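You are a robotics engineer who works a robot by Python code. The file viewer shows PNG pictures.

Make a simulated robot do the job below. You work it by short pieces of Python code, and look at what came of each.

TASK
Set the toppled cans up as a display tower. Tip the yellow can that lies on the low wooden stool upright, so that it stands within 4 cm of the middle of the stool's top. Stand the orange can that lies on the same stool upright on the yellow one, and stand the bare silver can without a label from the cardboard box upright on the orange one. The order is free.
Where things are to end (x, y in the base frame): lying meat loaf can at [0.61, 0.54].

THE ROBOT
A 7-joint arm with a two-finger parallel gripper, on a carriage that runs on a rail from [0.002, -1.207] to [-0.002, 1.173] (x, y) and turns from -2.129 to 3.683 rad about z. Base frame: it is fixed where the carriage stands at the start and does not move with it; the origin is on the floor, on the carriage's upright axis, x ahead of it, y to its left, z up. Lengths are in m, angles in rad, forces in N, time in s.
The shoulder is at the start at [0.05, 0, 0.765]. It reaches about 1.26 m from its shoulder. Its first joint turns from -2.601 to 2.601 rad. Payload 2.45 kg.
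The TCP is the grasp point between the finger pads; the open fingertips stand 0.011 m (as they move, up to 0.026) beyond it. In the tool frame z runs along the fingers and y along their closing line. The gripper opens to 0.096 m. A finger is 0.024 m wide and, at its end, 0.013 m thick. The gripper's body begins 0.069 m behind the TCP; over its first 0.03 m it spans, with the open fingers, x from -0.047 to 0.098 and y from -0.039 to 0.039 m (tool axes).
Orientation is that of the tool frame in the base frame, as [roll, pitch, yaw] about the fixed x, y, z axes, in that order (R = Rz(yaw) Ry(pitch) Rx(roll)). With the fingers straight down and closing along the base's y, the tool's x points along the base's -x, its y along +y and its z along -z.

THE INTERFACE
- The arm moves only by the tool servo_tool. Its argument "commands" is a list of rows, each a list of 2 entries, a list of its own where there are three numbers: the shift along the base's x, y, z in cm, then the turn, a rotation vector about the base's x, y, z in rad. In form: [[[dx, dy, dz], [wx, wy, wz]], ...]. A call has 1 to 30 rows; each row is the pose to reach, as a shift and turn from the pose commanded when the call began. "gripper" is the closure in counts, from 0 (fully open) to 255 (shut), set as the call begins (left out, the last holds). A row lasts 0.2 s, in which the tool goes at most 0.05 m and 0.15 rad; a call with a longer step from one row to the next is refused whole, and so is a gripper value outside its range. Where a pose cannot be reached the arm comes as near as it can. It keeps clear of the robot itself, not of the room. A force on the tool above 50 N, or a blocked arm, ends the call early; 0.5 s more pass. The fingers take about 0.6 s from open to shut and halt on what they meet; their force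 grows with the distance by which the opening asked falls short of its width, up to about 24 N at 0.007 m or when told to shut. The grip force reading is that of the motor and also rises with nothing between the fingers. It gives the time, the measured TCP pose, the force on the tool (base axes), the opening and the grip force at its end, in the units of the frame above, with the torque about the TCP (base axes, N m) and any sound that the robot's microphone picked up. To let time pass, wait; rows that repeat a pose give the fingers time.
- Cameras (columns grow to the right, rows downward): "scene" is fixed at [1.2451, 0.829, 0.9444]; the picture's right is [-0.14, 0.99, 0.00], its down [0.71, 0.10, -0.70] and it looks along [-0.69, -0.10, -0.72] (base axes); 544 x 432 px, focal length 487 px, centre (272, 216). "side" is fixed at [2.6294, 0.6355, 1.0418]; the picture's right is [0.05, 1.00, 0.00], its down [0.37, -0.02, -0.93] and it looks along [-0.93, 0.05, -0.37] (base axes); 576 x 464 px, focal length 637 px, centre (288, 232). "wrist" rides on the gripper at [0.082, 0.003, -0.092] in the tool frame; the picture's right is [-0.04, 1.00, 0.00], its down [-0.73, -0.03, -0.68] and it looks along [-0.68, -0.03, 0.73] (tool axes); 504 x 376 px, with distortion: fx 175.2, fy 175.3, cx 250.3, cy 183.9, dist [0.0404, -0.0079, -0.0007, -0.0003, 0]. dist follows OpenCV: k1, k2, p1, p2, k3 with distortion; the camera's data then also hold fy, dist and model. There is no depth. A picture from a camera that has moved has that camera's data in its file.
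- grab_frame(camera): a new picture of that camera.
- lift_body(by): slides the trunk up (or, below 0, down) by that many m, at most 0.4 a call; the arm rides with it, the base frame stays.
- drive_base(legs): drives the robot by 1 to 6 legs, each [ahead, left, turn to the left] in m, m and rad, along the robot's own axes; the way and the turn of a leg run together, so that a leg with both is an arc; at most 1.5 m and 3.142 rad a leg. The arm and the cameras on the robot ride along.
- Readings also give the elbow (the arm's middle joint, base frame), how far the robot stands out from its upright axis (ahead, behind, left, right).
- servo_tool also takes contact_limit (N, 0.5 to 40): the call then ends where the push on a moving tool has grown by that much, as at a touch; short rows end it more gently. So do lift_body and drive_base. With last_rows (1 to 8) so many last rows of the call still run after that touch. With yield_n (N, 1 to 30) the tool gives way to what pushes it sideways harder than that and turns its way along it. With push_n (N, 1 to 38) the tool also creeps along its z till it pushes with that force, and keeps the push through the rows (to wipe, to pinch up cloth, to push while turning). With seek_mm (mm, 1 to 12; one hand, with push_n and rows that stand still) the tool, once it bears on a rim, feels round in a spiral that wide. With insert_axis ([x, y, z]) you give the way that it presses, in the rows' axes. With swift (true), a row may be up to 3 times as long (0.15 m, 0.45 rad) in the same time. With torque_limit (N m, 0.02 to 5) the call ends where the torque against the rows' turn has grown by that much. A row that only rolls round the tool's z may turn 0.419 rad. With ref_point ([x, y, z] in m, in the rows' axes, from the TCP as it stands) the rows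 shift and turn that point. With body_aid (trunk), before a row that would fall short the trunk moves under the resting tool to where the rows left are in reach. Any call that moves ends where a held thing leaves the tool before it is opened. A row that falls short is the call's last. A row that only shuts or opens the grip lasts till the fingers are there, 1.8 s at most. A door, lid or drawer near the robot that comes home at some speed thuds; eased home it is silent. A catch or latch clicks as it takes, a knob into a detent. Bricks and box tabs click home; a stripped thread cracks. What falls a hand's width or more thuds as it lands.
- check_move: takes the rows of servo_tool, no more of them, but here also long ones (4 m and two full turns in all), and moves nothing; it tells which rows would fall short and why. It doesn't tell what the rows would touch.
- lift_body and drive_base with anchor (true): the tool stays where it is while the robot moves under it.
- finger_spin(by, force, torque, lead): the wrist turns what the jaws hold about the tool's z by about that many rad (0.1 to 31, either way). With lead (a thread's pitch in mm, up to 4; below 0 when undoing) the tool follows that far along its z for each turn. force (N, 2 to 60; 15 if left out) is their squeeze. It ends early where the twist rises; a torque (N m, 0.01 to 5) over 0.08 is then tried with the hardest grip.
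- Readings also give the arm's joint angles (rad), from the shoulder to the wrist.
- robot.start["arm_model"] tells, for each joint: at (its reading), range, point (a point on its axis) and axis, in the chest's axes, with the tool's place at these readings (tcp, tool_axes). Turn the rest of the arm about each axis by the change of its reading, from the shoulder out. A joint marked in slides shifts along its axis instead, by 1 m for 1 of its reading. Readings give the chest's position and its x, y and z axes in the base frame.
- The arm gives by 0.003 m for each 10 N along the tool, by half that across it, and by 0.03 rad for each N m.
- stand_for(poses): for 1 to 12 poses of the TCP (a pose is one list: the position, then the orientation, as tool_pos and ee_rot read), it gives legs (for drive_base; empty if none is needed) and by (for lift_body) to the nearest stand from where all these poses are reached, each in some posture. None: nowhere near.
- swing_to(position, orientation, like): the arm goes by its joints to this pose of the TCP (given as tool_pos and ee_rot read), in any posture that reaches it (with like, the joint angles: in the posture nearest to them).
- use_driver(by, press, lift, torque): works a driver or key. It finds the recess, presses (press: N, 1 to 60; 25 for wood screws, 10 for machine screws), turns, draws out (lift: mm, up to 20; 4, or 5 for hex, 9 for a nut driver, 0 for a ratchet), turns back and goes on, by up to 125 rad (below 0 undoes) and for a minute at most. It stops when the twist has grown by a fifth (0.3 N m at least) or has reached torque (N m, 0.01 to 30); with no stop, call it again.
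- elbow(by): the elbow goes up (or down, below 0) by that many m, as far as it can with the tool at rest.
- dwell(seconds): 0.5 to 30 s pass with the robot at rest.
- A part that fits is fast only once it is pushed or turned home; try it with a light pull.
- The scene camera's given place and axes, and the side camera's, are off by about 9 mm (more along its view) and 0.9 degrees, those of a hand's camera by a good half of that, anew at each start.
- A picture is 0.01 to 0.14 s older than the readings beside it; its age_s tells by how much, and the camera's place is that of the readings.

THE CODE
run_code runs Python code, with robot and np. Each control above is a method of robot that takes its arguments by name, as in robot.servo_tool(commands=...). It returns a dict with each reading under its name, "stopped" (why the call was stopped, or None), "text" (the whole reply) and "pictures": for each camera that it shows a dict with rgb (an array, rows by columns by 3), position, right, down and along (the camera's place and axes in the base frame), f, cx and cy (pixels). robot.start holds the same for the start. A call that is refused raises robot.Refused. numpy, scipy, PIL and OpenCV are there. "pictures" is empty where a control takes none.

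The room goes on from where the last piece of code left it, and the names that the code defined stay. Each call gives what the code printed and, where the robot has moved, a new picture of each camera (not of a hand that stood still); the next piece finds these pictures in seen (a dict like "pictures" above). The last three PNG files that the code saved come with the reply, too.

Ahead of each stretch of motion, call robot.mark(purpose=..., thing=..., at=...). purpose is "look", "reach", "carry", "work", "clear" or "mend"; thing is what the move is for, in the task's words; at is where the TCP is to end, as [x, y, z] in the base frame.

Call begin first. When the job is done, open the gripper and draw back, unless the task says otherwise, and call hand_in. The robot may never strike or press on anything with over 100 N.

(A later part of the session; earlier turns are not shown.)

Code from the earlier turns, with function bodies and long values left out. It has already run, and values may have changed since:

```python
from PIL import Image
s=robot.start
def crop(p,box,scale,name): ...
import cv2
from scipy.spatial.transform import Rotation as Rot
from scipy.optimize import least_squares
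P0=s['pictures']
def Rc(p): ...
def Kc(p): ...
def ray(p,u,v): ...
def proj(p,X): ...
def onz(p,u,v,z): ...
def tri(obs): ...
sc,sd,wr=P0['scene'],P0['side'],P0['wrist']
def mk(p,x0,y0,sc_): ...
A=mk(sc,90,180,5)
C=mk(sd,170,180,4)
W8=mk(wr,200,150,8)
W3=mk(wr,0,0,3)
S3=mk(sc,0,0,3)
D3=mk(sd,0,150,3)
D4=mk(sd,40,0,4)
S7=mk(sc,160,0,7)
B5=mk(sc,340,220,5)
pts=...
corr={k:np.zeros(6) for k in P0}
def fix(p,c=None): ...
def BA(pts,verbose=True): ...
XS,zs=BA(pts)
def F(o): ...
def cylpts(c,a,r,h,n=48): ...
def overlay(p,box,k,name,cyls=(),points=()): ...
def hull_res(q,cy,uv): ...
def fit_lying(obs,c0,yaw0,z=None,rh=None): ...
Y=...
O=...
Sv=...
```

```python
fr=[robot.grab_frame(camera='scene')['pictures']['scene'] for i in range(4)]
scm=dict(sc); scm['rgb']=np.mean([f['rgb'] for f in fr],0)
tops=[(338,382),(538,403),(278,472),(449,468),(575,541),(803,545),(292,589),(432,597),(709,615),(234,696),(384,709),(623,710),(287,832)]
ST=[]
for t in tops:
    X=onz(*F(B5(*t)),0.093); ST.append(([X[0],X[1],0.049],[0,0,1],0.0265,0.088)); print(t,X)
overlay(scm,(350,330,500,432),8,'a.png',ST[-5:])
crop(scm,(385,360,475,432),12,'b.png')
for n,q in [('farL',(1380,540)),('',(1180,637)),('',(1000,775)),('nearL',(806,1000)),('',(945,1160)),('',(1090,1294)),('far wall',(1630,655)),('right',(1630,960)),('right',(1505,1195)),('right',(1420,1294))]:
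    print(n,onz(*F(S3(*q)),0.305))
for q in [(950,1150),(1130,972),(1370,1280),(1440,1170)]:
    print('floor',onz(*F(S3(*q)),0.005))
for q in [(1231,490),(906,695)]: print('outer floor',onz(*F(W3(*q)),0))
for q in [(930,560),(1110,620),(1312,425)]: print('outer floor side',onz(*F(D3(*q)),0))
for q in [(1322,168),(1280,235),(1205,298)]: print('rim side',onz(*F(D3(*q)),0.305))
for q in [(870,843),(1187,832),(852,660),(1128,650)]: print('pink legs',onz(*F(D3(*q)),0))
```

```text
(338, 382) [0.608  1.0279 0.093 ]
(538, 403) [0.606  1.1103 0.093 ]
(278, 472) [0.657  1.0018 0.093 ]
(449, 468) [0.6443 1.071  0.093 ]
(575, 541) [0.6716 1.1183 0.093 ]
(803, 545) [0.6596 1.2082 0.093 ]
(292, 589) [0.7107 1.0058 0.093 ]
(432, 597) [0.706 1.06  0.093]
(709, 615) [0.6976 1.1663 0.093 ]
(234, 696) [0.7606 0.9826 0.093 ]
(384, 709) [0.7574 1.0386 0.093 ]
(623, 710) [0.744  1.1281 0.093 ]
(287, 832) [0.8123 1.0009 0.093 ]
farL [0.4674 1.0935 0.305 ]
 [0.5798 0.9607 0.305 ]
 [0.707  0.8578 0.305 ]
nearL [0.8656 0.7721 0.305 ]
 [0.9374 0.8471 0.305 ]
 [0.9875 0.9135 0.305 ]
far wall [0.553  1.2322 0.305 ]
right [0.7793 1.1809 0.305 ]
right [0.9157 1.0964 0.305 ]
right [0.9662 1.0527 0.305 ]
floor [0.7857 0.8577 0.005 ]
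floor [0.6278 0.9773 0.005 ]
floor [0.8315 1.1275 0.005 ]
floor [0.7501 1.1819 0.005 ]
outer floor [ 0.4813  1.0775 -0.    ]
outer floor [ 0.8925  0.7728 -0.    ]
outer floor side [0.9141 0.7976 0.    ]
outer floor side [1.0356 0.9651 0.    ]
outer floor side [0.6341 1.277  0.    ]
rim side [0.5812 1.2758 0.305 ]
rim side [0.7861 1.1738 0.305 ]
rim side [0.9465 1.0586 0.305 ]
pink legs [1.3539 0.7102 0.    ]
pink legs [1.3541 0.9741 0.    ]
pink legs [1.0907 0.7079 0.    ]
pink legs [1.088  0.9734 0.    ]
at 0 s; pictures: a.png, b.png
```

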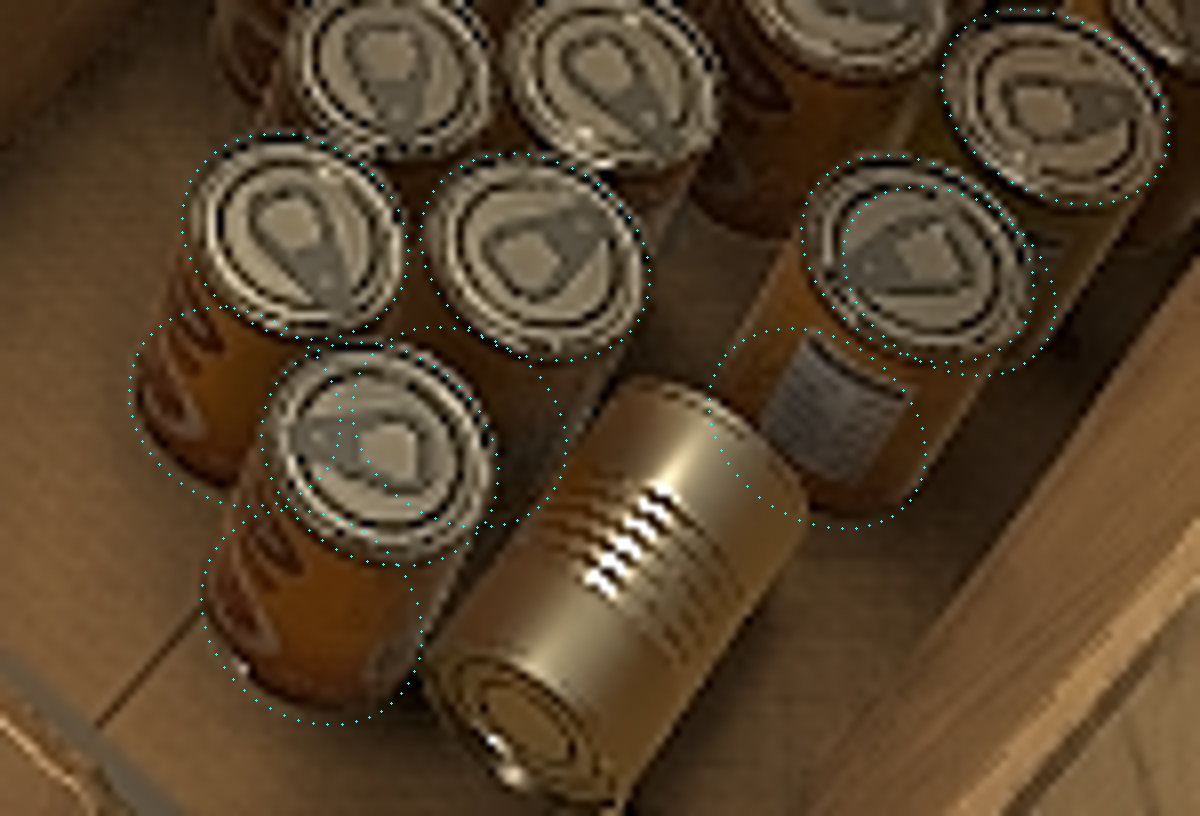

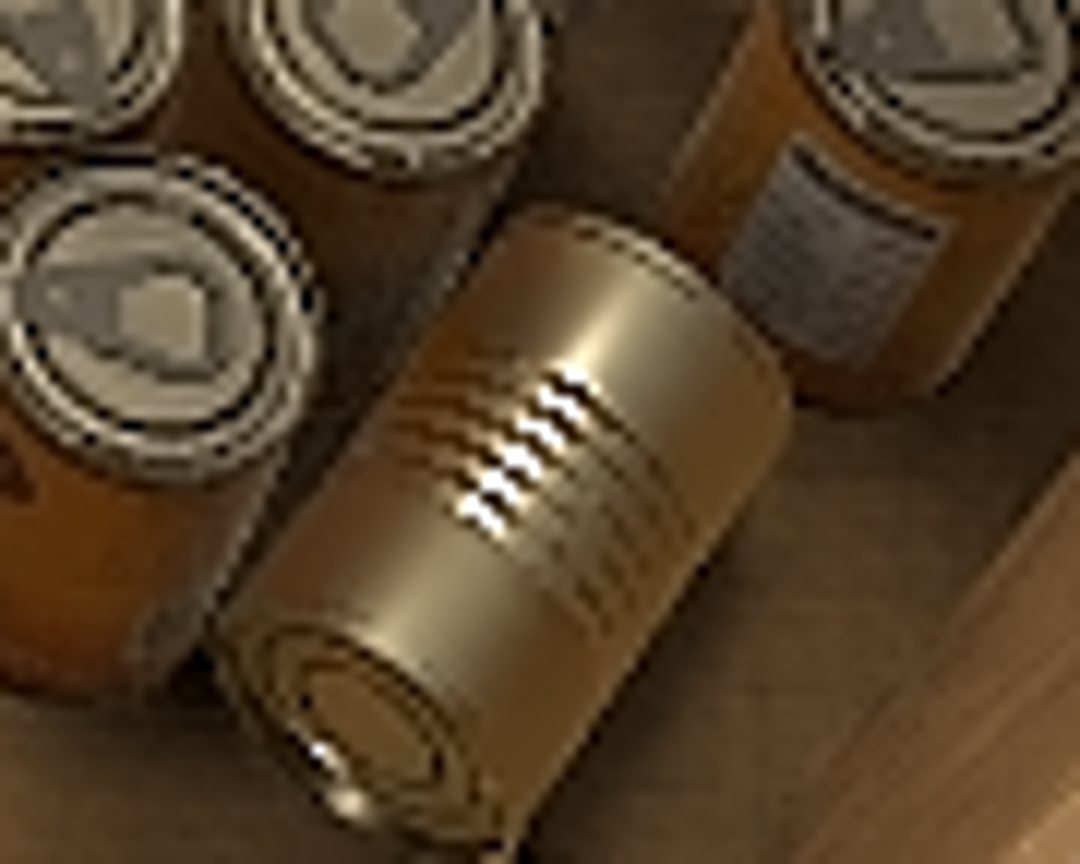

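```python
from scipy.spatial.transform import Slerp
from scipy.interpolate import CubicSpline, PchipInterpolator
AM=s['arm_model']
def fk(q,chest):
    R=np.eye(3);t=np.zeros(3)
    for i in range(7):
        ax=np.array(AM['axis'][i],float);ax/=np.linalg.norm(ax);pt=np.array(AM['point'][i]);d=q[i]-AM['at'][i]
        if AM['slides'][i]: Ri=np.eye(3);ti=ax*d
        else: Ri=Rot.from_rotvec(ax*d).as_matrix();ti=pt-Ri@pt
        t=t+R@ti;R=R@Ri
    return R@np.array(AM['tcp'])+t+chest, Rot.from_matrix(R@np.array(AM['tool_axes']).T)
def ik(p,R,q0,chest):
    ex=lambda x:np.array([x[0],x[1],x[2],x[2],x[3],x[4],x[5]])
    def f(x):
        a,b=fk(ex(x),chest);return np.r_[a-p,0.3*(b*R.inv()).as_rotvec()]
    o=least_squares(f,np.array(q0)[[0,1,2,4,5,6]]);return ex(o.x)
st=s
def pose(r=None):
    r=r or st; return np.array(r['tool_pos']),Rot.from_euler('xyz',r['ee_rot'])
cmd=[np.array([0.1758,0.5404,0.4031]),pose()[1]]
def ori(az,tilt):
    # tool x (camera side) toward azimuth az; tilt>0: the hand leans toward the camera side
    a=np.array([np.cos(np.radians(az)),np.sin(np.radians(az)),0]);t=np.radians(tilt);Z=np.array([0,0,1.])
    z=-a*np.sin(t)-Z*np.cos(t);x=a*np.cos(t)-Z*np.sin(t)
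    return Rot.from_matrix(np.array([x,np.cross(z,x),z]).T)
def ease(n):
    u=np.arange(1,n+1)/n; return 0.35*u+0.65*(0.5-0.5*np.cos(np.pi*u))
def path(keys,n,ts=None):
    # keys: (x,y,z,az,tilt)
    K=np.array(keys,float);ts=np.linspace(0,1,len(K)) if ts is None else ts
    V=PchipInterpolator(ts,K)(ease(n));return [(v[:3],ori(v[3],v[4])) for v in V]
def rows(P,base=None):
    b=base or cmd
    return [[[float(z) for z in (p-b[0])*100],[float(z) for z in (R*b[1].inv()).as_rotvec()]] for p,R in P]
def preview(P,q=None,chest=None,start=None,every=3):
    q=st['joint angles'] if q is None else q;chest=np.array(st['chest position']) if chest is None else np.array(chest)
    last=start or cmd;m=[0,0]
    for i,(p,R) in enumerate(P):
        m=[max(m[0],np.linalg.norm(p-last[0])),max(m[1],(R*last[1].inv()).magnitude())];last=(p,R)
        q=ik(p,R,q,chest)
        if i%every==0 or i==len(P)-1: print(i,p,'wrist',p-0.2166*R.as_matrix()[:,2],np.round(q,2))
    print('max step',m);return q
def go(P,**kw):
    global st
    st=robot.servo_tool(commands=rows(P),**kw)
    if st['stopped']: cmd[:]=pose()
    else: cmd[:]=P[-1]
    p,R=pose();print(st['text']);print('err',p-P[-1][0],(R*P[-1][1].inv()).as_rotvec())
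    return st
def pics(d):
    o={}
    for k,p in d.items(): o[k]=dict(p);o[k]['cam']=k
    return o
Yc=np.array(Y[0]);azY=76.0;tY=43
zt=ori(azY,tY).as_matrix()[:,2]
gY=Yc-0.005*zt;preY=gY-0.085*zt
P1=path([(*cmd[0],180,0),(0.42,0.63,0.34,115,22),(*preY,azY,tY)],19,[0,.55,1])
q=preview(P1);print(robot.check_move(commands=rows(P1))['text'])
T=np.array([0.598,0.546])
plY=np.r_[T,zs+0.044]-0.005*ori(azY,tY-90).as_matrix()[:,2]
P2=path([(*gY,azY,tY),(gY[0]+.005,gY[1],gY[2]+.045,azY,tY-12),(plY[0],plY[1],plY[2]+.035,azY,tY-85),(*(plY+[0,0,.012]),azY,tY-90)],20,[0,.25,.8,1])
preview(P2,q,start=(gY,ori(azY,tY)))
print(robot.check_move(commands=rows([P1[6],P1[12],P1[-1],(gY,ori(azY,tY))]+P2))['text'])
```

```text
0 [0.1876 0.5457 0.402 ] wrist [0.1844 0.5459 0.6186] [-1.33  1.32  0.06  0.06 -0.01 -1.31  1.39]
3 [0.247  0.5723 0.3934] wrist [0.228  0.5787 0.6091] [-1.27  1.32  0.08  0.08 -0.1  -1.32  1.62]
6 [0.3299 0.6058 0.3732] wrist [0.2943 0.6363 0.5847] [-1.21  1.31  0.12  0.12 -0.21 -1.39  1.96]
9 [0.4149 0.6292 0.3422] wrist [0.3798 0.7    0.5439] [-1.13  1.29  0.17  0.17 -0.29 -1.53  2.29]
12 [0.4856 0.6388 0.3016] wrist [0.4724 0.7483 0.488 ] [-1.06  1.26  0.22  0.22 -0.31 -1.7   2.54]
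15 [0.5343 0.6434 0.2588] wrist [0.5504 0.7768 0.4286] [-1.    1.22  0.26  0.26 -0.28 -1.83  2.7 ]
18 [0.5591 0.6442 0.2313] wrist [0.5948 0.7875 0.3897] [-0.97  1.2   0.28  0.28 -0.26 -1.9   2.79]
max step [np.float64(0.03221286088480464), 0.14518276065778782]
every row is in reach
0 [0.5451 0.5879 0.1742] wrist [0.5805 0.7298 0.3339] [-0.94  1.13  0.27  0.27 -0.26 -1.82  2.79]
3 [0.5468 0.5879 0.1995] wrist [0.5791 0.7174 0.37  ] [-0.94  1.15  0.26  0.26 -0.24 -1.77  2.78]
6 [0.5524 0.5868 0.2154] wrist [0.576  0.6813 0.4089] [-0.91  1.18  0.24  0.24 -0.18 -1.61  2.76]
9 [0.5726 0.5683 0.2192] wrist [0.5698 0.5568 0.4355] [-0.82  1.16  0.18  0.18  0.03 -1.11  2.62]
12 [0.5935 0.5464 0.221 ] wrist [0.5641 0.4286 0.4004] [-0.7   1.07  0.15  0.15  0.57 -0.65  2.12]
15 [0.5971 0.5425 0.2173] wrist [0.5604 0.3952 0.3719] [-0.66  1.02  0.15  0.15  0.93 -0.57  1.78]
18 [0.5971 0.5425 0.2015] wrist [0.5588 0.389  0.3494] [-0.65  0.99  0.15  0.15  1.05 -0.55  1.67]
19 [0.5971 0.5425 0.1982] wrist [0.5588 0.3887 0.3459] [-0.65  0.99  0.15  0.15  1.06 -0.55  1.66]
max step [np.float64(0.011764091112519512), 0.20480154496555503]
every row is in reach
at 0 s; pictures: scene, wrist, side
```

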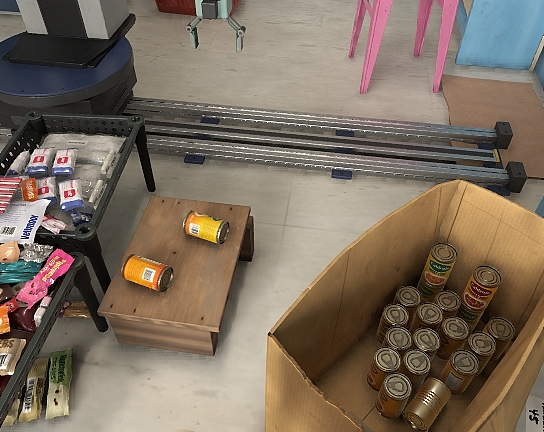

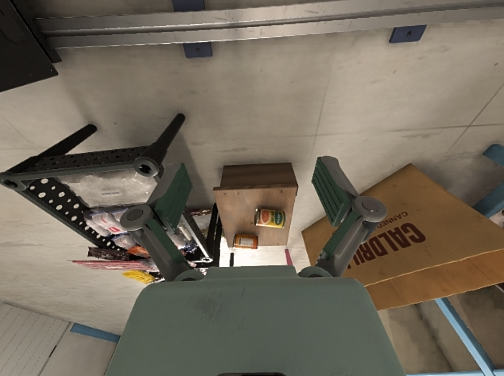

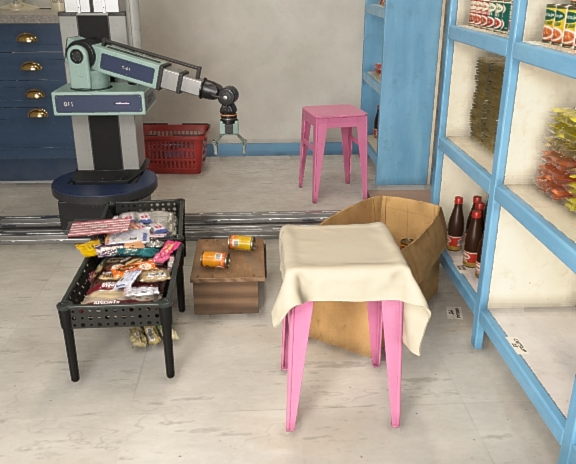

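```python
robot.mark(purpose='reach',thing='yellow can',at=[float(v) for v in gY])
r1=go(P1,gripper=0)
F1=pics(r1['pictures']);print(F1.keys())
overlay(F1['wrist'],(100,60,400,300),4,'a.png',[Y,O],[XS[k] for k in ['n1','n2','n4','n6','n7','fl','nl']])
```

```text
time: 4.2
tool_pos: [0.5586, 0.6438, 0.2322]
ee_rot: [3.14, 0.749, 1.33]
force: [0.8, 0.2, -0.3]
torque: [-0.01, 0.01, 0.01]
width: 0.0959
grip_force: 0.2
joint angles: [-0.967, 1.197, 0.284, 0.284, -0.26, -1.901, 2.784]
elbow: [0.5374, 0.7108, 0.4272]
joints allow a turn about the tool's z of: [0.175, -5.76]
trunk travel left (down, up): [-0.27, 0.44]
robot x, y, heading: [0.0011, 0.0005, -0.001]
stands out: [0.649, 0.267, 1.383, 1.417]
chest position: [0.0012, 0.0001, 0.7646]
chest axes: [[1.0, 0.0, 0.0], [0.0, 1.0, 0.0], [0.0, 0.0, 1.0]]
err [-0.0005 -0.0004  0.0009] [ 0.0012 -0.0015  0.0046]
dict_keys([])
Traceback (most recent call last):
  File "code8", line 5, in <module>
    overlay(F1['wrist'],(100,60,400,300),4,'a.png',[Y,O],[XS[k] for k in ['n1','n2','n4','n6','n7','fl','nl']])
            ~~^^^^^^^^^
KeyError: 'wrist'
at 4 s; pictures: scene, wrist, side
```

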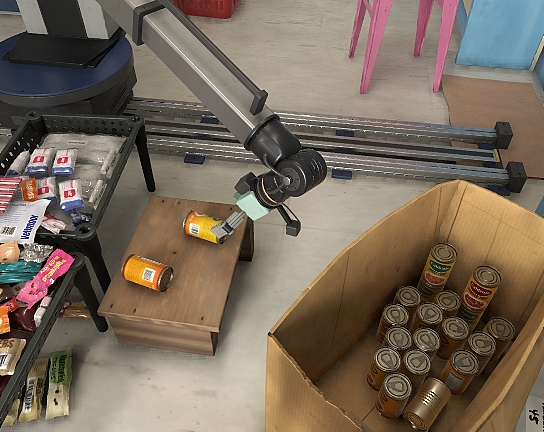

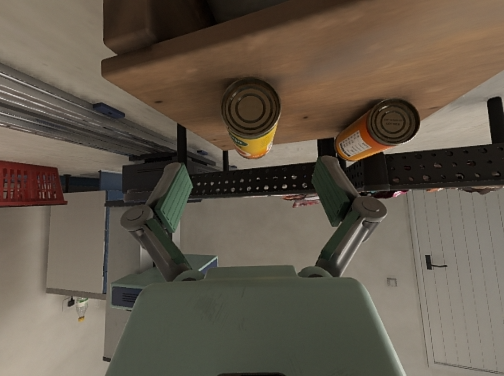

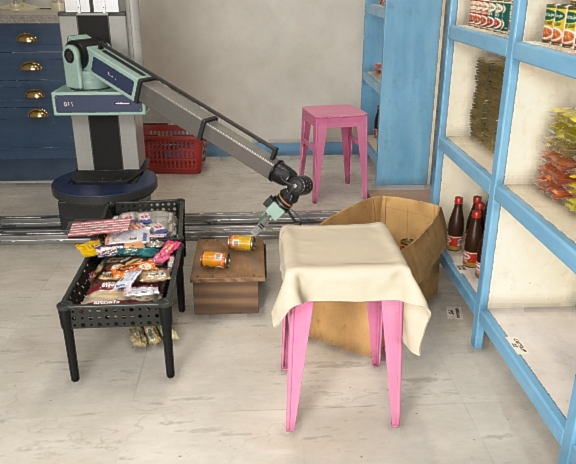

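```python
F1=pics(seen)
overlay(F1['wrist'],(80,20,450,190),4,'a.png',[Y,O],[XS[k] for k in ['n1','n2','n3','n4','n5','n6','n7','fl','nl','fr']])
def toolpts(L,r=None):
    p,R=pose(r);return [p+R.apply(l) for l in L]
overlay(F1['scene'],(170,150,330,260),7,'b.png',[Y],toolpts([(0,.054,.011),(0,-.054,.011),(0.082,0.003,-0.092)]))
overlay(F1['side'],(210,165,330,265),9,'c.png',[Y],toolpts([(0,.054,.011),(0,-.054,.011),(0.082,0.003,-0.092)]))
```

```text
at 4 s; pictures: a.png, b.png, c.png
```

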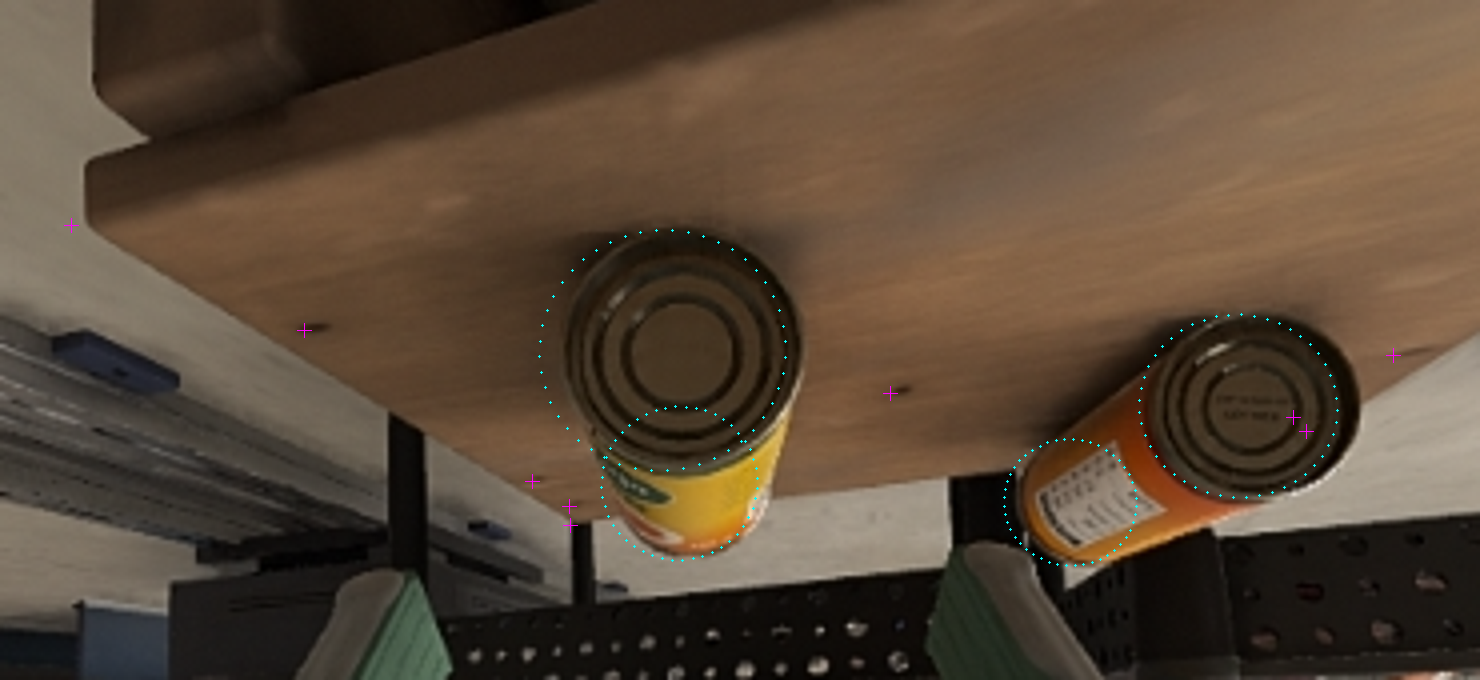

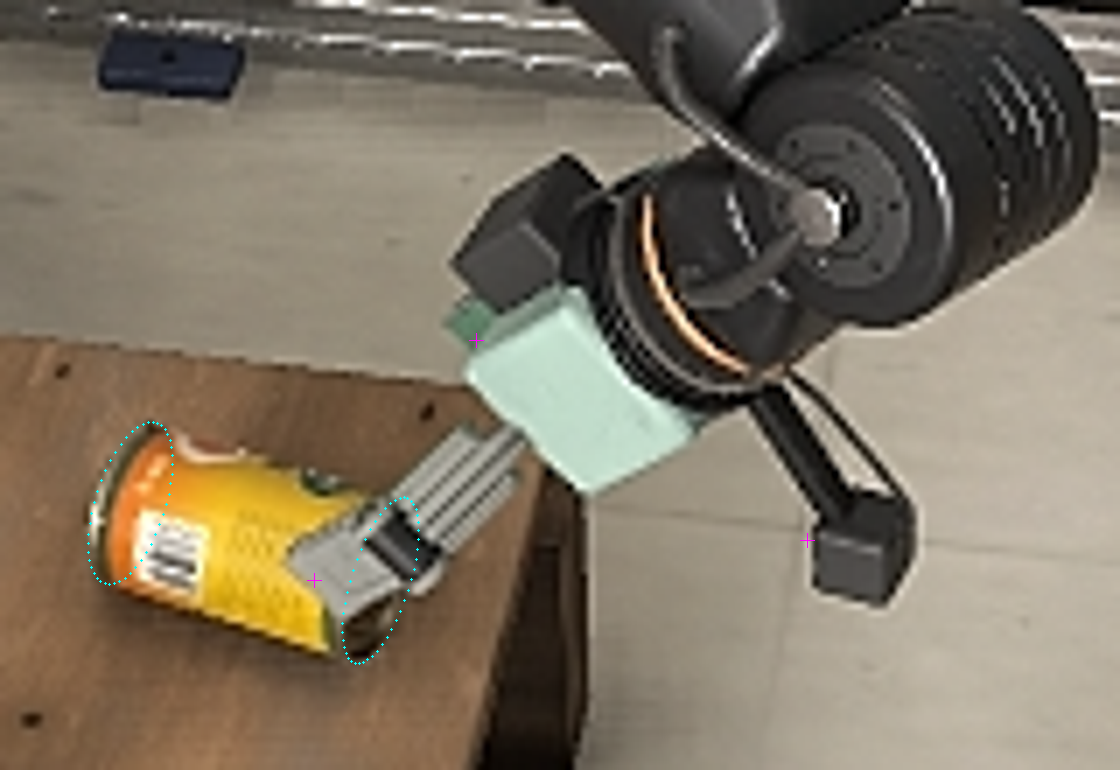

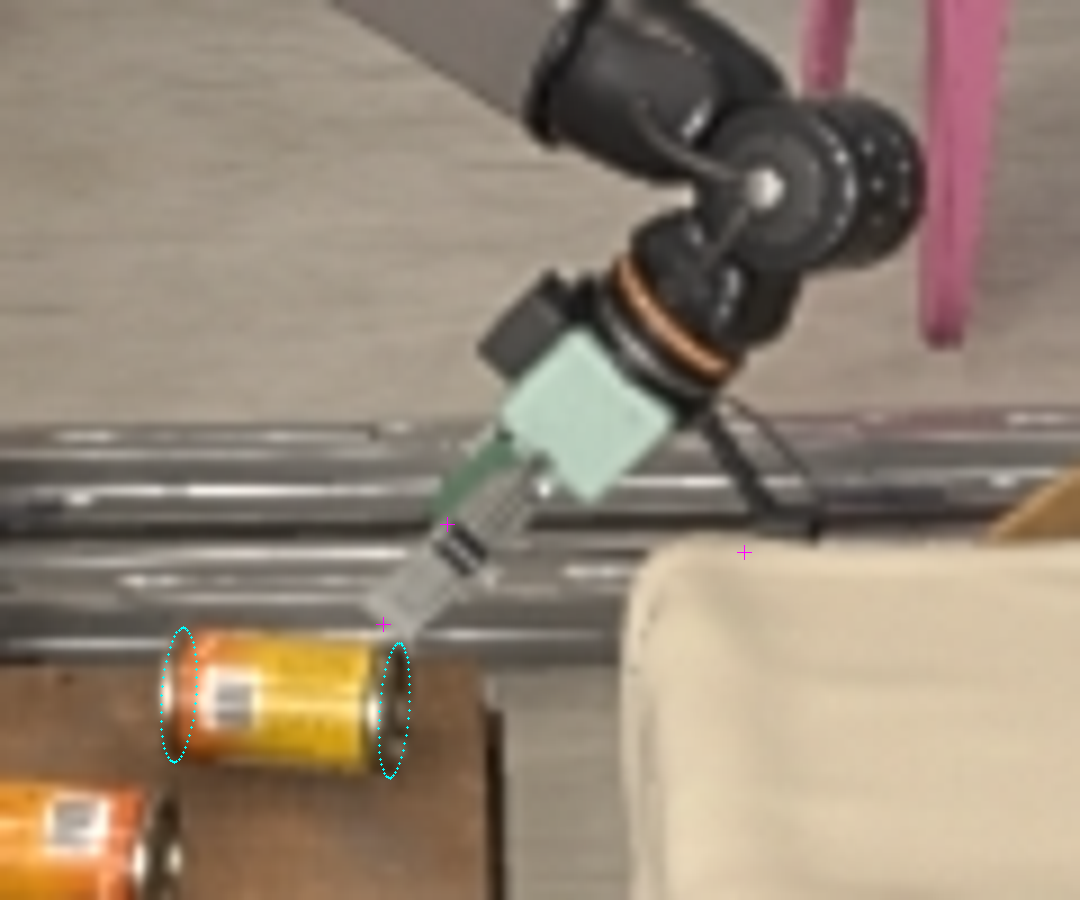

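```python
W1=mk(F1['wrist'],80,20,4);S1=mk(F1['scene'],170,150,7);D1=mk(F1['side'],210,165,9)
pts['n3']['o'].append(W1(317,328));pts['n4']['o'].append(W1(901,390));pts['fr']['o'].append(W1(86,222));pts['n5']['o'].append(W1(1412,353));pts['fl']['o'].append(W1(577,522))
tp=toolpts([(0,.054,.011),(0,-.054,.011)]);print(tp)
near=tp[int(np.argmax([t[0] for t in tp]))]
pts['tip1']=dict(o=[S1(309,582),D1(386,622)],X=near,sx=0.002)
XS,zs=BA(pts)
Yobs=[[A(*q) for q in [(508,152),(480,175),(464,220),(472,262),(560,293),(648,322),(684,292),(697,240),(688,207),(600,180)]],
 [W8(*q) for q in [(452,466),(436,540),(448,607),(560,617),(660,627),(686,550),(672,487),(560,474)]],
 [C(*q) for q in [(232,250),(245,220),(330,222),(343,253),(330,284),(245,280)]],
 [W1(*q) for q in [(563,350),(598,266),(683,231),(768,266),(804,350),(770,505),(745,543),(690,558),(640,538),(600,462)]]]
Oobs=[[A(*q) for q in [(215,371),(178,395),(157,445),(168,487),(260,527),(355,560),(398,532),(418,475),(405,436),(310,402)]],
 [C(*q) for q in [(121,317),(135,286),(228,288),(242,320),(228,353),(135,349)]],
 [W1(*q) for q in [(1255,313),(1330,340),(1361,405),(1335,468),(1270,500),(1085,568),(1035,548),(1016,500),(1040,450),(1195,333)]]]
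Y=fit_lying(Yobs,Y[0],1.33,zs);O=fit_lying(Oobs,O[0],1.33,zs)
overlay(F1['wrist'],(80,20,450,190),4,'a.png',[Y,O],[XS[k] for k in ['n1','n2','n3','n4','n5','n6','n7','fl','nl','fr']]+toolpts([(sx*.012,sy*.048,.011) for sx in(1,-1) for sy in (1,-1)]))
p,R=pose(s)
for q in [(405,645),(1113,617)]:
    o,r=ray(*F(W3(*q)));o=R.inv().apply(o-p);r=R.inv().apply(r);print('knuckle',o+r*(0.0125-o[0])/r[0])
```

```text
[array([0.6093, 0.6237, 0.2242]), array([0.5044, 0.6493, 0.2241])]
fl [0.4411 0.4205 0.1391] [ 0.1  0.5  0.2  0.1 -0.3 -0.  -0.1  0.4]
fr [0.4389 0.6621 0.137 ] [ 0.3  0.3 -0.4 -0.4  0.1  0.   0.   0.1]
nr [0.7704 0.6617 0.1385] [-0.2  0.1  0.6 -0.8 -0.2 -0.1]
nl [0.77   0.4215 0.1392] [-0.1  0.1  0.1 -0.3 -0.  -0.3]
n1 [0.4553 0.4531 0.1399] [-0.   0.1  0.  -0.2]
n2 [0.4554 0.492  0.1398] [ 0.1  0.1 -0.1 -0.1]
n3 [0.4551 0.618  0.1385] [ 0.1  0.2 -0.1  0.  -0.   0.1]
n4 [0.6064 0.5266 0.1387] [ 0.2  0.8  0.1 -0.4 -0.   0.6]
n5 [0.6879 0.6127 0.1829] [ -0.  -42.5  -1.5   1.9  -4.1 -20.4   0.   -0.8]
n6 [0.7546 0.4435 0.1394] [-0.1 -0.1  0.1  0.2]
n7 [0.7578 0.4922 0.1394] [-0.1 -0.1  0.1  0.2]
tile [ 0.357   0.7339 -0.0007] [ 0.1 -0.2 -0.1  0.2]
rk1 [0.2786 0.3438 0.2398] [ 0.1  0.1  0.  -0.  -0.2 -0.2]
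rk2 [0.3    0.0821 0.2411] [-0.1 -0.1  0.  -0. ]
rk3 [0.6565 0.3756 0.241 ] [ 0.2  0.2  0.2 -0.1 -2.  -0.4]
pl1 [0.1358 0.4282 0.0159] [-0.8 -0.1  0.4 -0.1]
pl2 [0.1323 0.872  0.0115] [-0.3  0.1  0.1  0. ]
leg1 [-0.3347  0.9275  0.    ] [-0. -0.  0.  0.]
leg2 [-0.5877  0.8745  0.0001] [ 0.2  0.  -0.3  0. ]
leg3 [-0.6432  1.1328  0.0001] [ 0.  -0.  -0.1  0.1]
shelf [-0.6127  1.2832  0.    ] [-0.1 -0.   0.2  0.1]
sb [0.7566 0.6366 0.0005] [ 0.  -0.1  0.   0.4]
sb2 [0.7563 0.4262 0.0002] [-0.2 -0.1  0.3  0.3]
boxc [0.4687 1.0923 0.3055] [-0.2 -0.   0.4 -0.1]
tipL [0.1768 0.4841 0.3905] [-0.1 -0.3  0.6  0.2]
tipR [0.1773 0.5938 0.3914] [ 0.1 -0.4 -0.   0.7]
tip1 [0.6105 0.6225 0.2247] [ 0.4 -0.2 -0.3  0.3]
{'scene': array([ 0.0039,  0.    ,  0.0033, -0.0059,  0.0038,  0.0094]), 'wrist': array([-0.0017, -0.0018, -0.0065,  0.0006, -0.0007, -0.0053]), 'side': array([ 0.001 , -0.0058, -0.0014,  0.0069, -0.0019, -0.0002])} stool z 0.13920007392977599
[0.547  0.5841 0.1659 1.3488 0.0263 0.0877] 77.28302894494462 1.1053031107106328
[0.686  0.4996 0.1653 1.3371 0.026  0.0894] 76.61263315273013 1.2049493460898475
knuckle [ 0.0125 -0.0622 -0.0366]
knuckle [ 0.0125  0.0623 -0.0353]
at 4 s; pictures: a.png
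```

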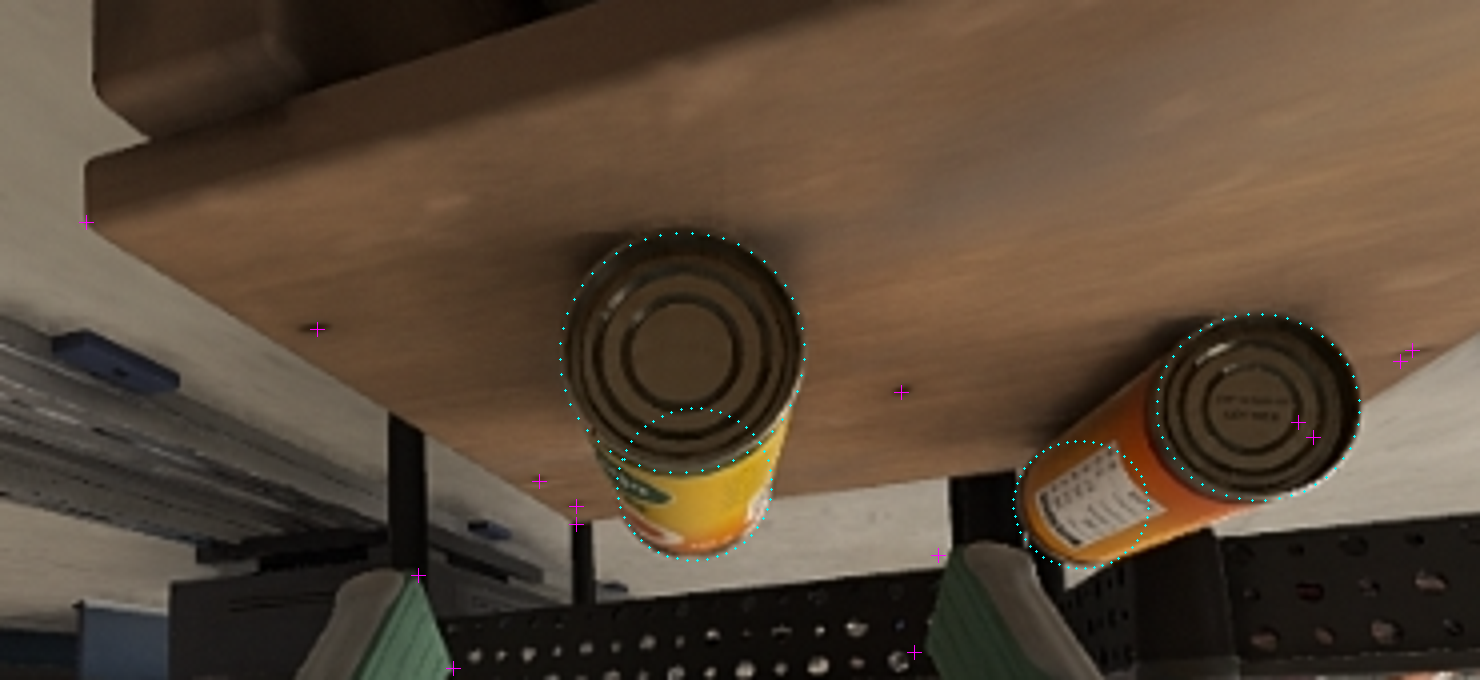

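```python
pts['n7']['o'].append(pts['n5']['o'].pop())
XS,zs=BA(pts,False)
Y=fit_lying(Yobs,Y[0],1.33,zs);O=fit_lying(Oobs,O[0],1.33,zs)
Yc=np.array(Y[0]);azY=77.0
assert np.linalg.norm(Yc-[0.547,0.584,0.166])<0.003
zt=ori(azY,tY).as_matrix()[:,2];gY=Yc-0.006*zt+[0,0,0.001]
robot.mark(purpose='reach',thing='yellow can',at=[float(v) for v in gY])
go(path([(*cmd[0],76,tY),(*gY,azY,tY)],8),gripper=40)
if not st['stopped']:
    go([tuple(cmd)],gripper=255)
```

```text
{'scene': array([ 0.0023,  0.0012,  0.0025, -0.0065,  0.0027,  0.0101]), 'wrist': array([-0.0014, -0.0004, -0.0052, -0.0014,  0.0005, -0.009 ]), 'side': array([ 0.001 , -0.0031, -0.0025,  0.006 , -0.002 , -0.0001])} stool z 0.1390135101606356
[0.5472 0.5831 0.1665 1.3478 0.0262 0.087 ] 77.22549847462062 0.972789604842319
[0.6863 0.4984 0.1662 1.3275 0.026  0.0881] 76.05908881565654 0.8367520206392385
time: 6.3
tool_pos: [0.5477, 0.5851, 0.1724]
ee_rot: [3.139, 0.75, 1.339]
force: [0.7, -0.8, 0.4]
torque: [0.02, -0.01, -0.03]
width: 0.0808
grip_force: 0.0
joint angles: [-0.941, 1.122, 0.271, 0.271, -0.278, -1.822, 2.772]
elbow: [0.5267, 0.6546, 0.3741]
joints allow a turn about the tool's z of: [0.175, -5.76]
trunk travel left (down, up): [-0.27, 0.44]
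robot x, y, heading: [0.0011, 0.0005, -0.001]
stands out: [0.637, 0.267, 1.383, 1.417]
chest position: [0.0012, 0.0001, 0.7646]
chest axes: [[1.0, 0.0, 0.0], [0.0, 1.0, 0.0], [0.0, 0.0, 1.0]]
err [-0.0004 -0.002   0.0005] [ 0.     -0.002  -0.0031]
time: 7.4
tool_pos: [0.5478, 0.5851, 0.1726]
ee_rot: [3.139, 0.75, 1.34]
force: [0.0, 0.3, -0.1]
mean force: [-0.01, -0.05, 0.26]
torque: [0.0, 0.02, 0.0]
width: 0.0522
grip_force: 23.9
joint angles: [-0.941, 1.122, 0.271, 0.271, -0.278, -1.822, 2.772]
elbow: [0.5267, 0.6546, 0.3741]
joints allow a turn about the tool's z of: [0.175, -5.76]
trunk travel left (down, up): [-0.27, 0.44]
robot x, y, heading: [0.0011, 0.0005, -0.001]
stands out: [0.637, 0.267, 1.383, 1.417]
chest position: [0.0012, 0.0001, 0.7645]
chest axes: [[1.0, 0.0, 0.0], [0.0, 1.0, 0.0], [0.0, 0.0, 1.0]]
err [-0.0003 -0.002   0.0007] [ 0.     -0.002  -0.0021]
at 7 s; pictures: scene, wrist, side
```

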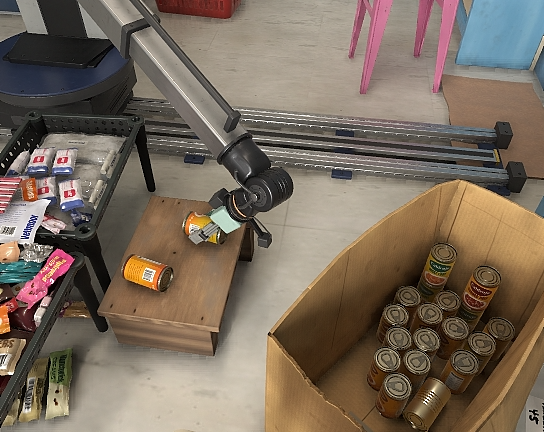

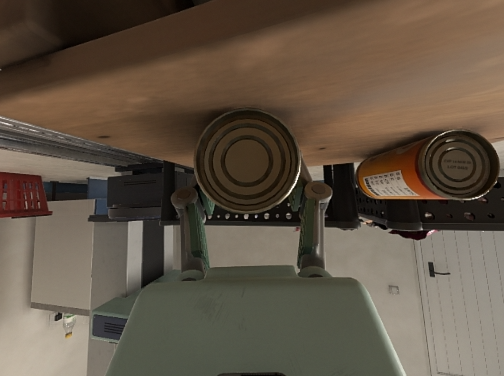

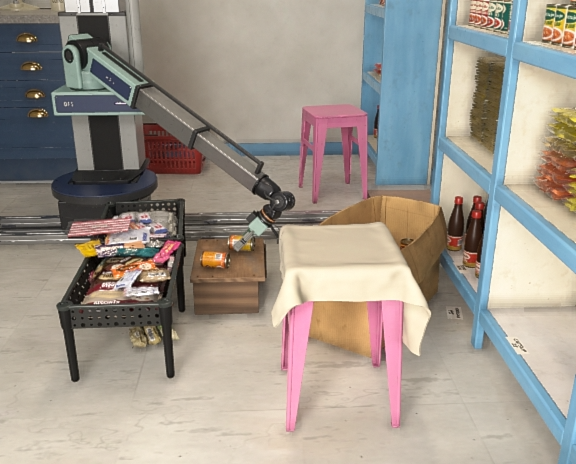

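```python
F2=pics(seen);r2=st
p,R=pose();cY=R.inv().apply(Yc-p);cY[1]=0;print('can in tool',cY)
T=np.array([0.600,0.545])
Rp=ori(azY,tY-90);plY=np.r_[T,zs+0.044]-Rp.apply(cY)
P2=path([(*cmd[0],azY,tY),(gY[0]+.008,gY[1]-.004,gY[2]+.042,azY,tY-19),(plY[0]-.004,plY[1]+.003,plY[2]+.028,azY,tY-78),(*(plY+[0,0,.009]),azY,tY-90)],19,[0,.25,.8,1])
preview(P2)
robot.mark(purpose='carry',thing='yellow can',at=[float(v) for v in plY])
go(P2)
```

```text
can in tool [0.0026 0.     0.0059]
0 [0.5486 0.587  0.177 ] wrist [0.5809 0.7268 0.3393] [-0.94  1.13  0.27  0.27 -0.27 -1.8   2.77]
3 [0.552  0.5855 0.203 ] wrist [0.5784 0.7    0.385 ] [-0.93  1.16  0.25  0.25 -0.22 -1.69  2.76]
6 [0.5601 0.5799 0.2139] wrist [0.5743 0.6415 0.4211] [-0.89  1.18  0.22  0.22 -0.13 -1.45  2.72]
9 [0.5772 0.5613 0.2137] wrist [0.5707 0.5329 0.4283] [-0.8   1.15  0.18  0.18  0.08 -1.03  2.56]
12 [0.5923 0.5442 0.2133] wrist [0.5678 0.4379 0.4004] [-0.7   1.08  0.15  0.15  0.49 -0.7   2.19]
15 [0.5973 0.5399 0.2059] wrist [0.5647 0.3987 0.3669] [-0.66  1.02  0.15  0.15  0.86 -0.59  1.83]
18 [0.5986 0.539  0.1941] wrist [0.563  0.3847 0.3418] [-0.64  0.99  0.15  0.15  1.06 -0.57  1.63]
max step [np.float64(0.00977551883355671), 0.1519417170539631]
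Traceback (most recent call last):
  File "code12", line 9, in <module>
    go(P2)
    ~~^^^^
  File "code7", line 46, in go
    st=robot.servo_tool(commands=rows(P),**kw)
Refused: row 10 steps farther than a row can; nothing moved
at 7 s; pictures: scene, wrist, side
```

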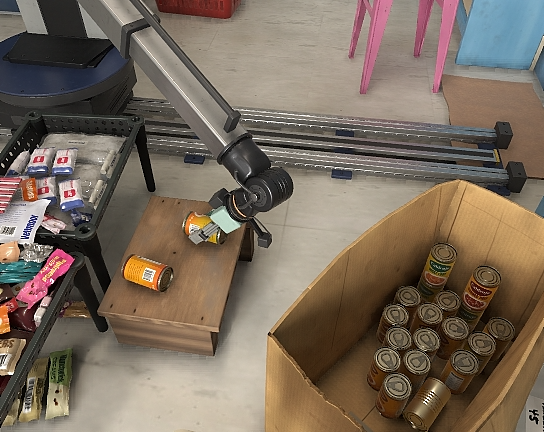

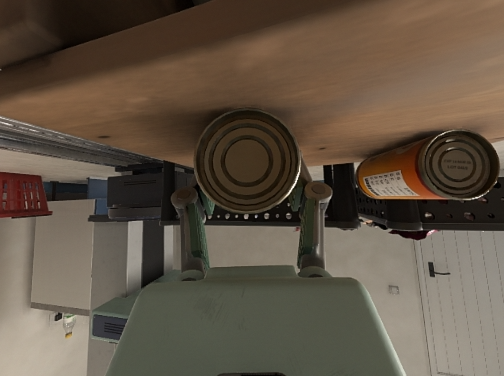

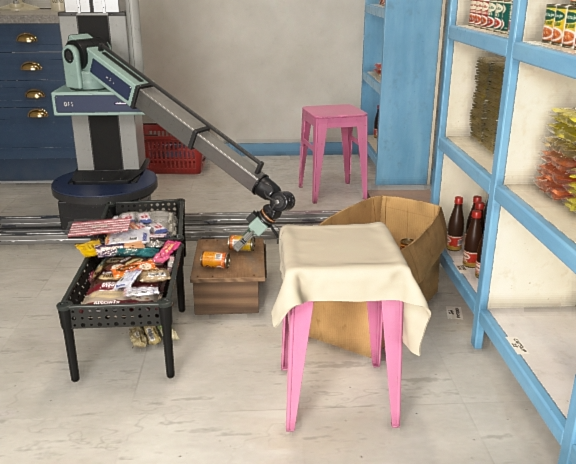

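```python
def auto(keys,ts=None,n0=4,vmax=0.04,wmax=0.14):
    for n in range(n0,31):
        P=path(keys,n,ts);L=[tuple(cmd)]+P
        if all(np.linalg.norm(a[0]-b[0])<vmax and (a[1]*b[1].inv()).magnitude()<wmax for a,b in zip(L,L[1:])): return P
    raise ValueError('too long')
P2=auto([(*cmd[0],azY,tY),(gY[0]+.008,gY[1]-.004,gY[2]+.042,azY,tY-19),(plY[0]-.004,plY[1]+.003,plY[2]+.028,azY,tY-78),(*(plY+[0,0,.009]),azY,tY-90)],[0,.25,.8,1])
print(len(P2));go(P2)
```

```text
21
time: 12.1
tool_pos: [0.5976, 0.5379, 0.1951]
ee_rot: [-3.141, -0.816, 1.344]
force: [-0.3, -0.3, -0.6]
torque: [0.01, 0.0, 0.01]
width: 0.0522
grip_force: 23.5
joint angles: [-0.642, 0.99, 0.154, 0.154, 1.058, -0.572, 1.635]
elbow: [0.4924, 0.3349, 0.3995]
joints allow a turn about the tool's z of: [1.396, -4.538]
trunk travel left (down, up): [-0.27, 0.44]
robot x, y, heading: [0.0011, 0.0005, -0.001]
stands out: [0.642, 0.267, 1.383, 1.417]
chest position: [0.0013, 0.0002, 0.7645]
chest axes: [[1.0, 0.0, -0.0001], [0.0, 1.0, -0.0001], [0.0001, 0.0001, 1.0]]
err [-0.001  -0.0011  0.001 ] [-0.0041  0.0014  0.0005]
at 12 s; pictures: scene, wrist, side
```

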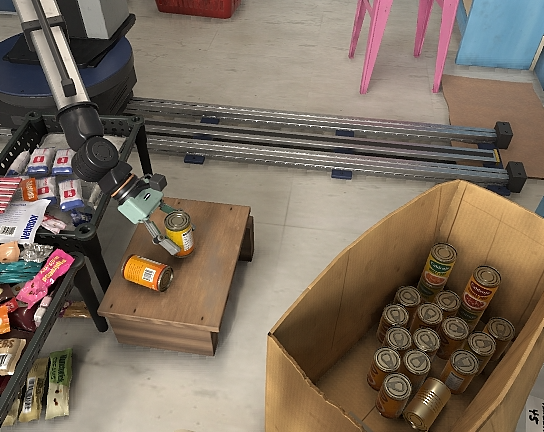

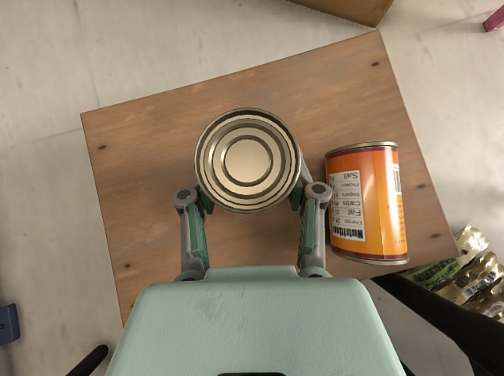

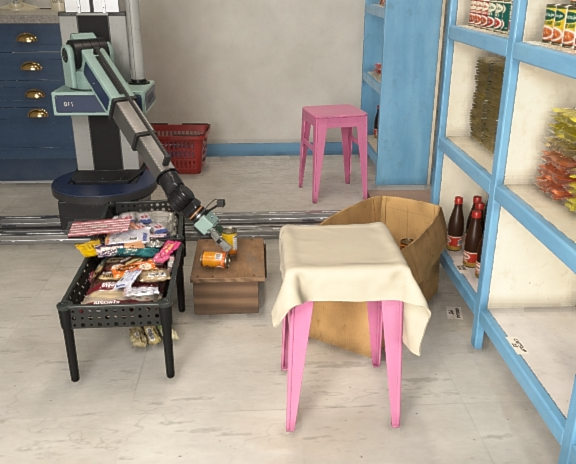

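```python
F3=pics(seen);r3=st
p0=cmd[0].copy();R0=cmd[1]
go([(p0-[0,0,d],R0) for d in [.003,.006,.008,.0095,.011,.0125,.014]],contact_limit=4)
overlay(F3['wrist'],(60,10,480,300),3,'a.png',[O],[XS[k] for k in ['n1','n2','n3','n4','n5','n6','n7','fl','nl','fr','nr']])
```

```text
time: 14.3
tool_pos: [0.5979, 0.5392, 0.1815]
ee_rot: [3.141, -0.818, 1.344]
force: [0.2, -0.3, -0.3]
torque: [0.0, 0.03, -0.02]
width: 0.0522
grip_force: 23.6
joint angles: [-0.644, 0.976, 0.157, 0.157, 1.079, -0.564, 1.614]
elbow: [0.4969, 0.3354, 0.386]
joints allow a turn about the tool's z of: [1.396, -4.538]
trunk travel left (down, up): [-0.27, 0.44]
robot x, y, heading: [0.0011, 0.0005, -0.001]
stands out: [0.641, 0.267, 1.383, 1.417]
chest position: [0.0012, 0.0001, 0.7645]
chest axes: [[1.0, 0.0, 0.0], [0.0, 1.0, 0.0], [0.0, 0.0, 1.0]]
stopped in row 7: the force on the tool changed by as much as was asked; the commanded pose now lies on the row's line, as far along as the tool got
err [-0.0007  0.0002  0.0014] [-0.0023  0.0001 -0.0003]
at 14 s; pictures: scene, wrist, side, a.png
```

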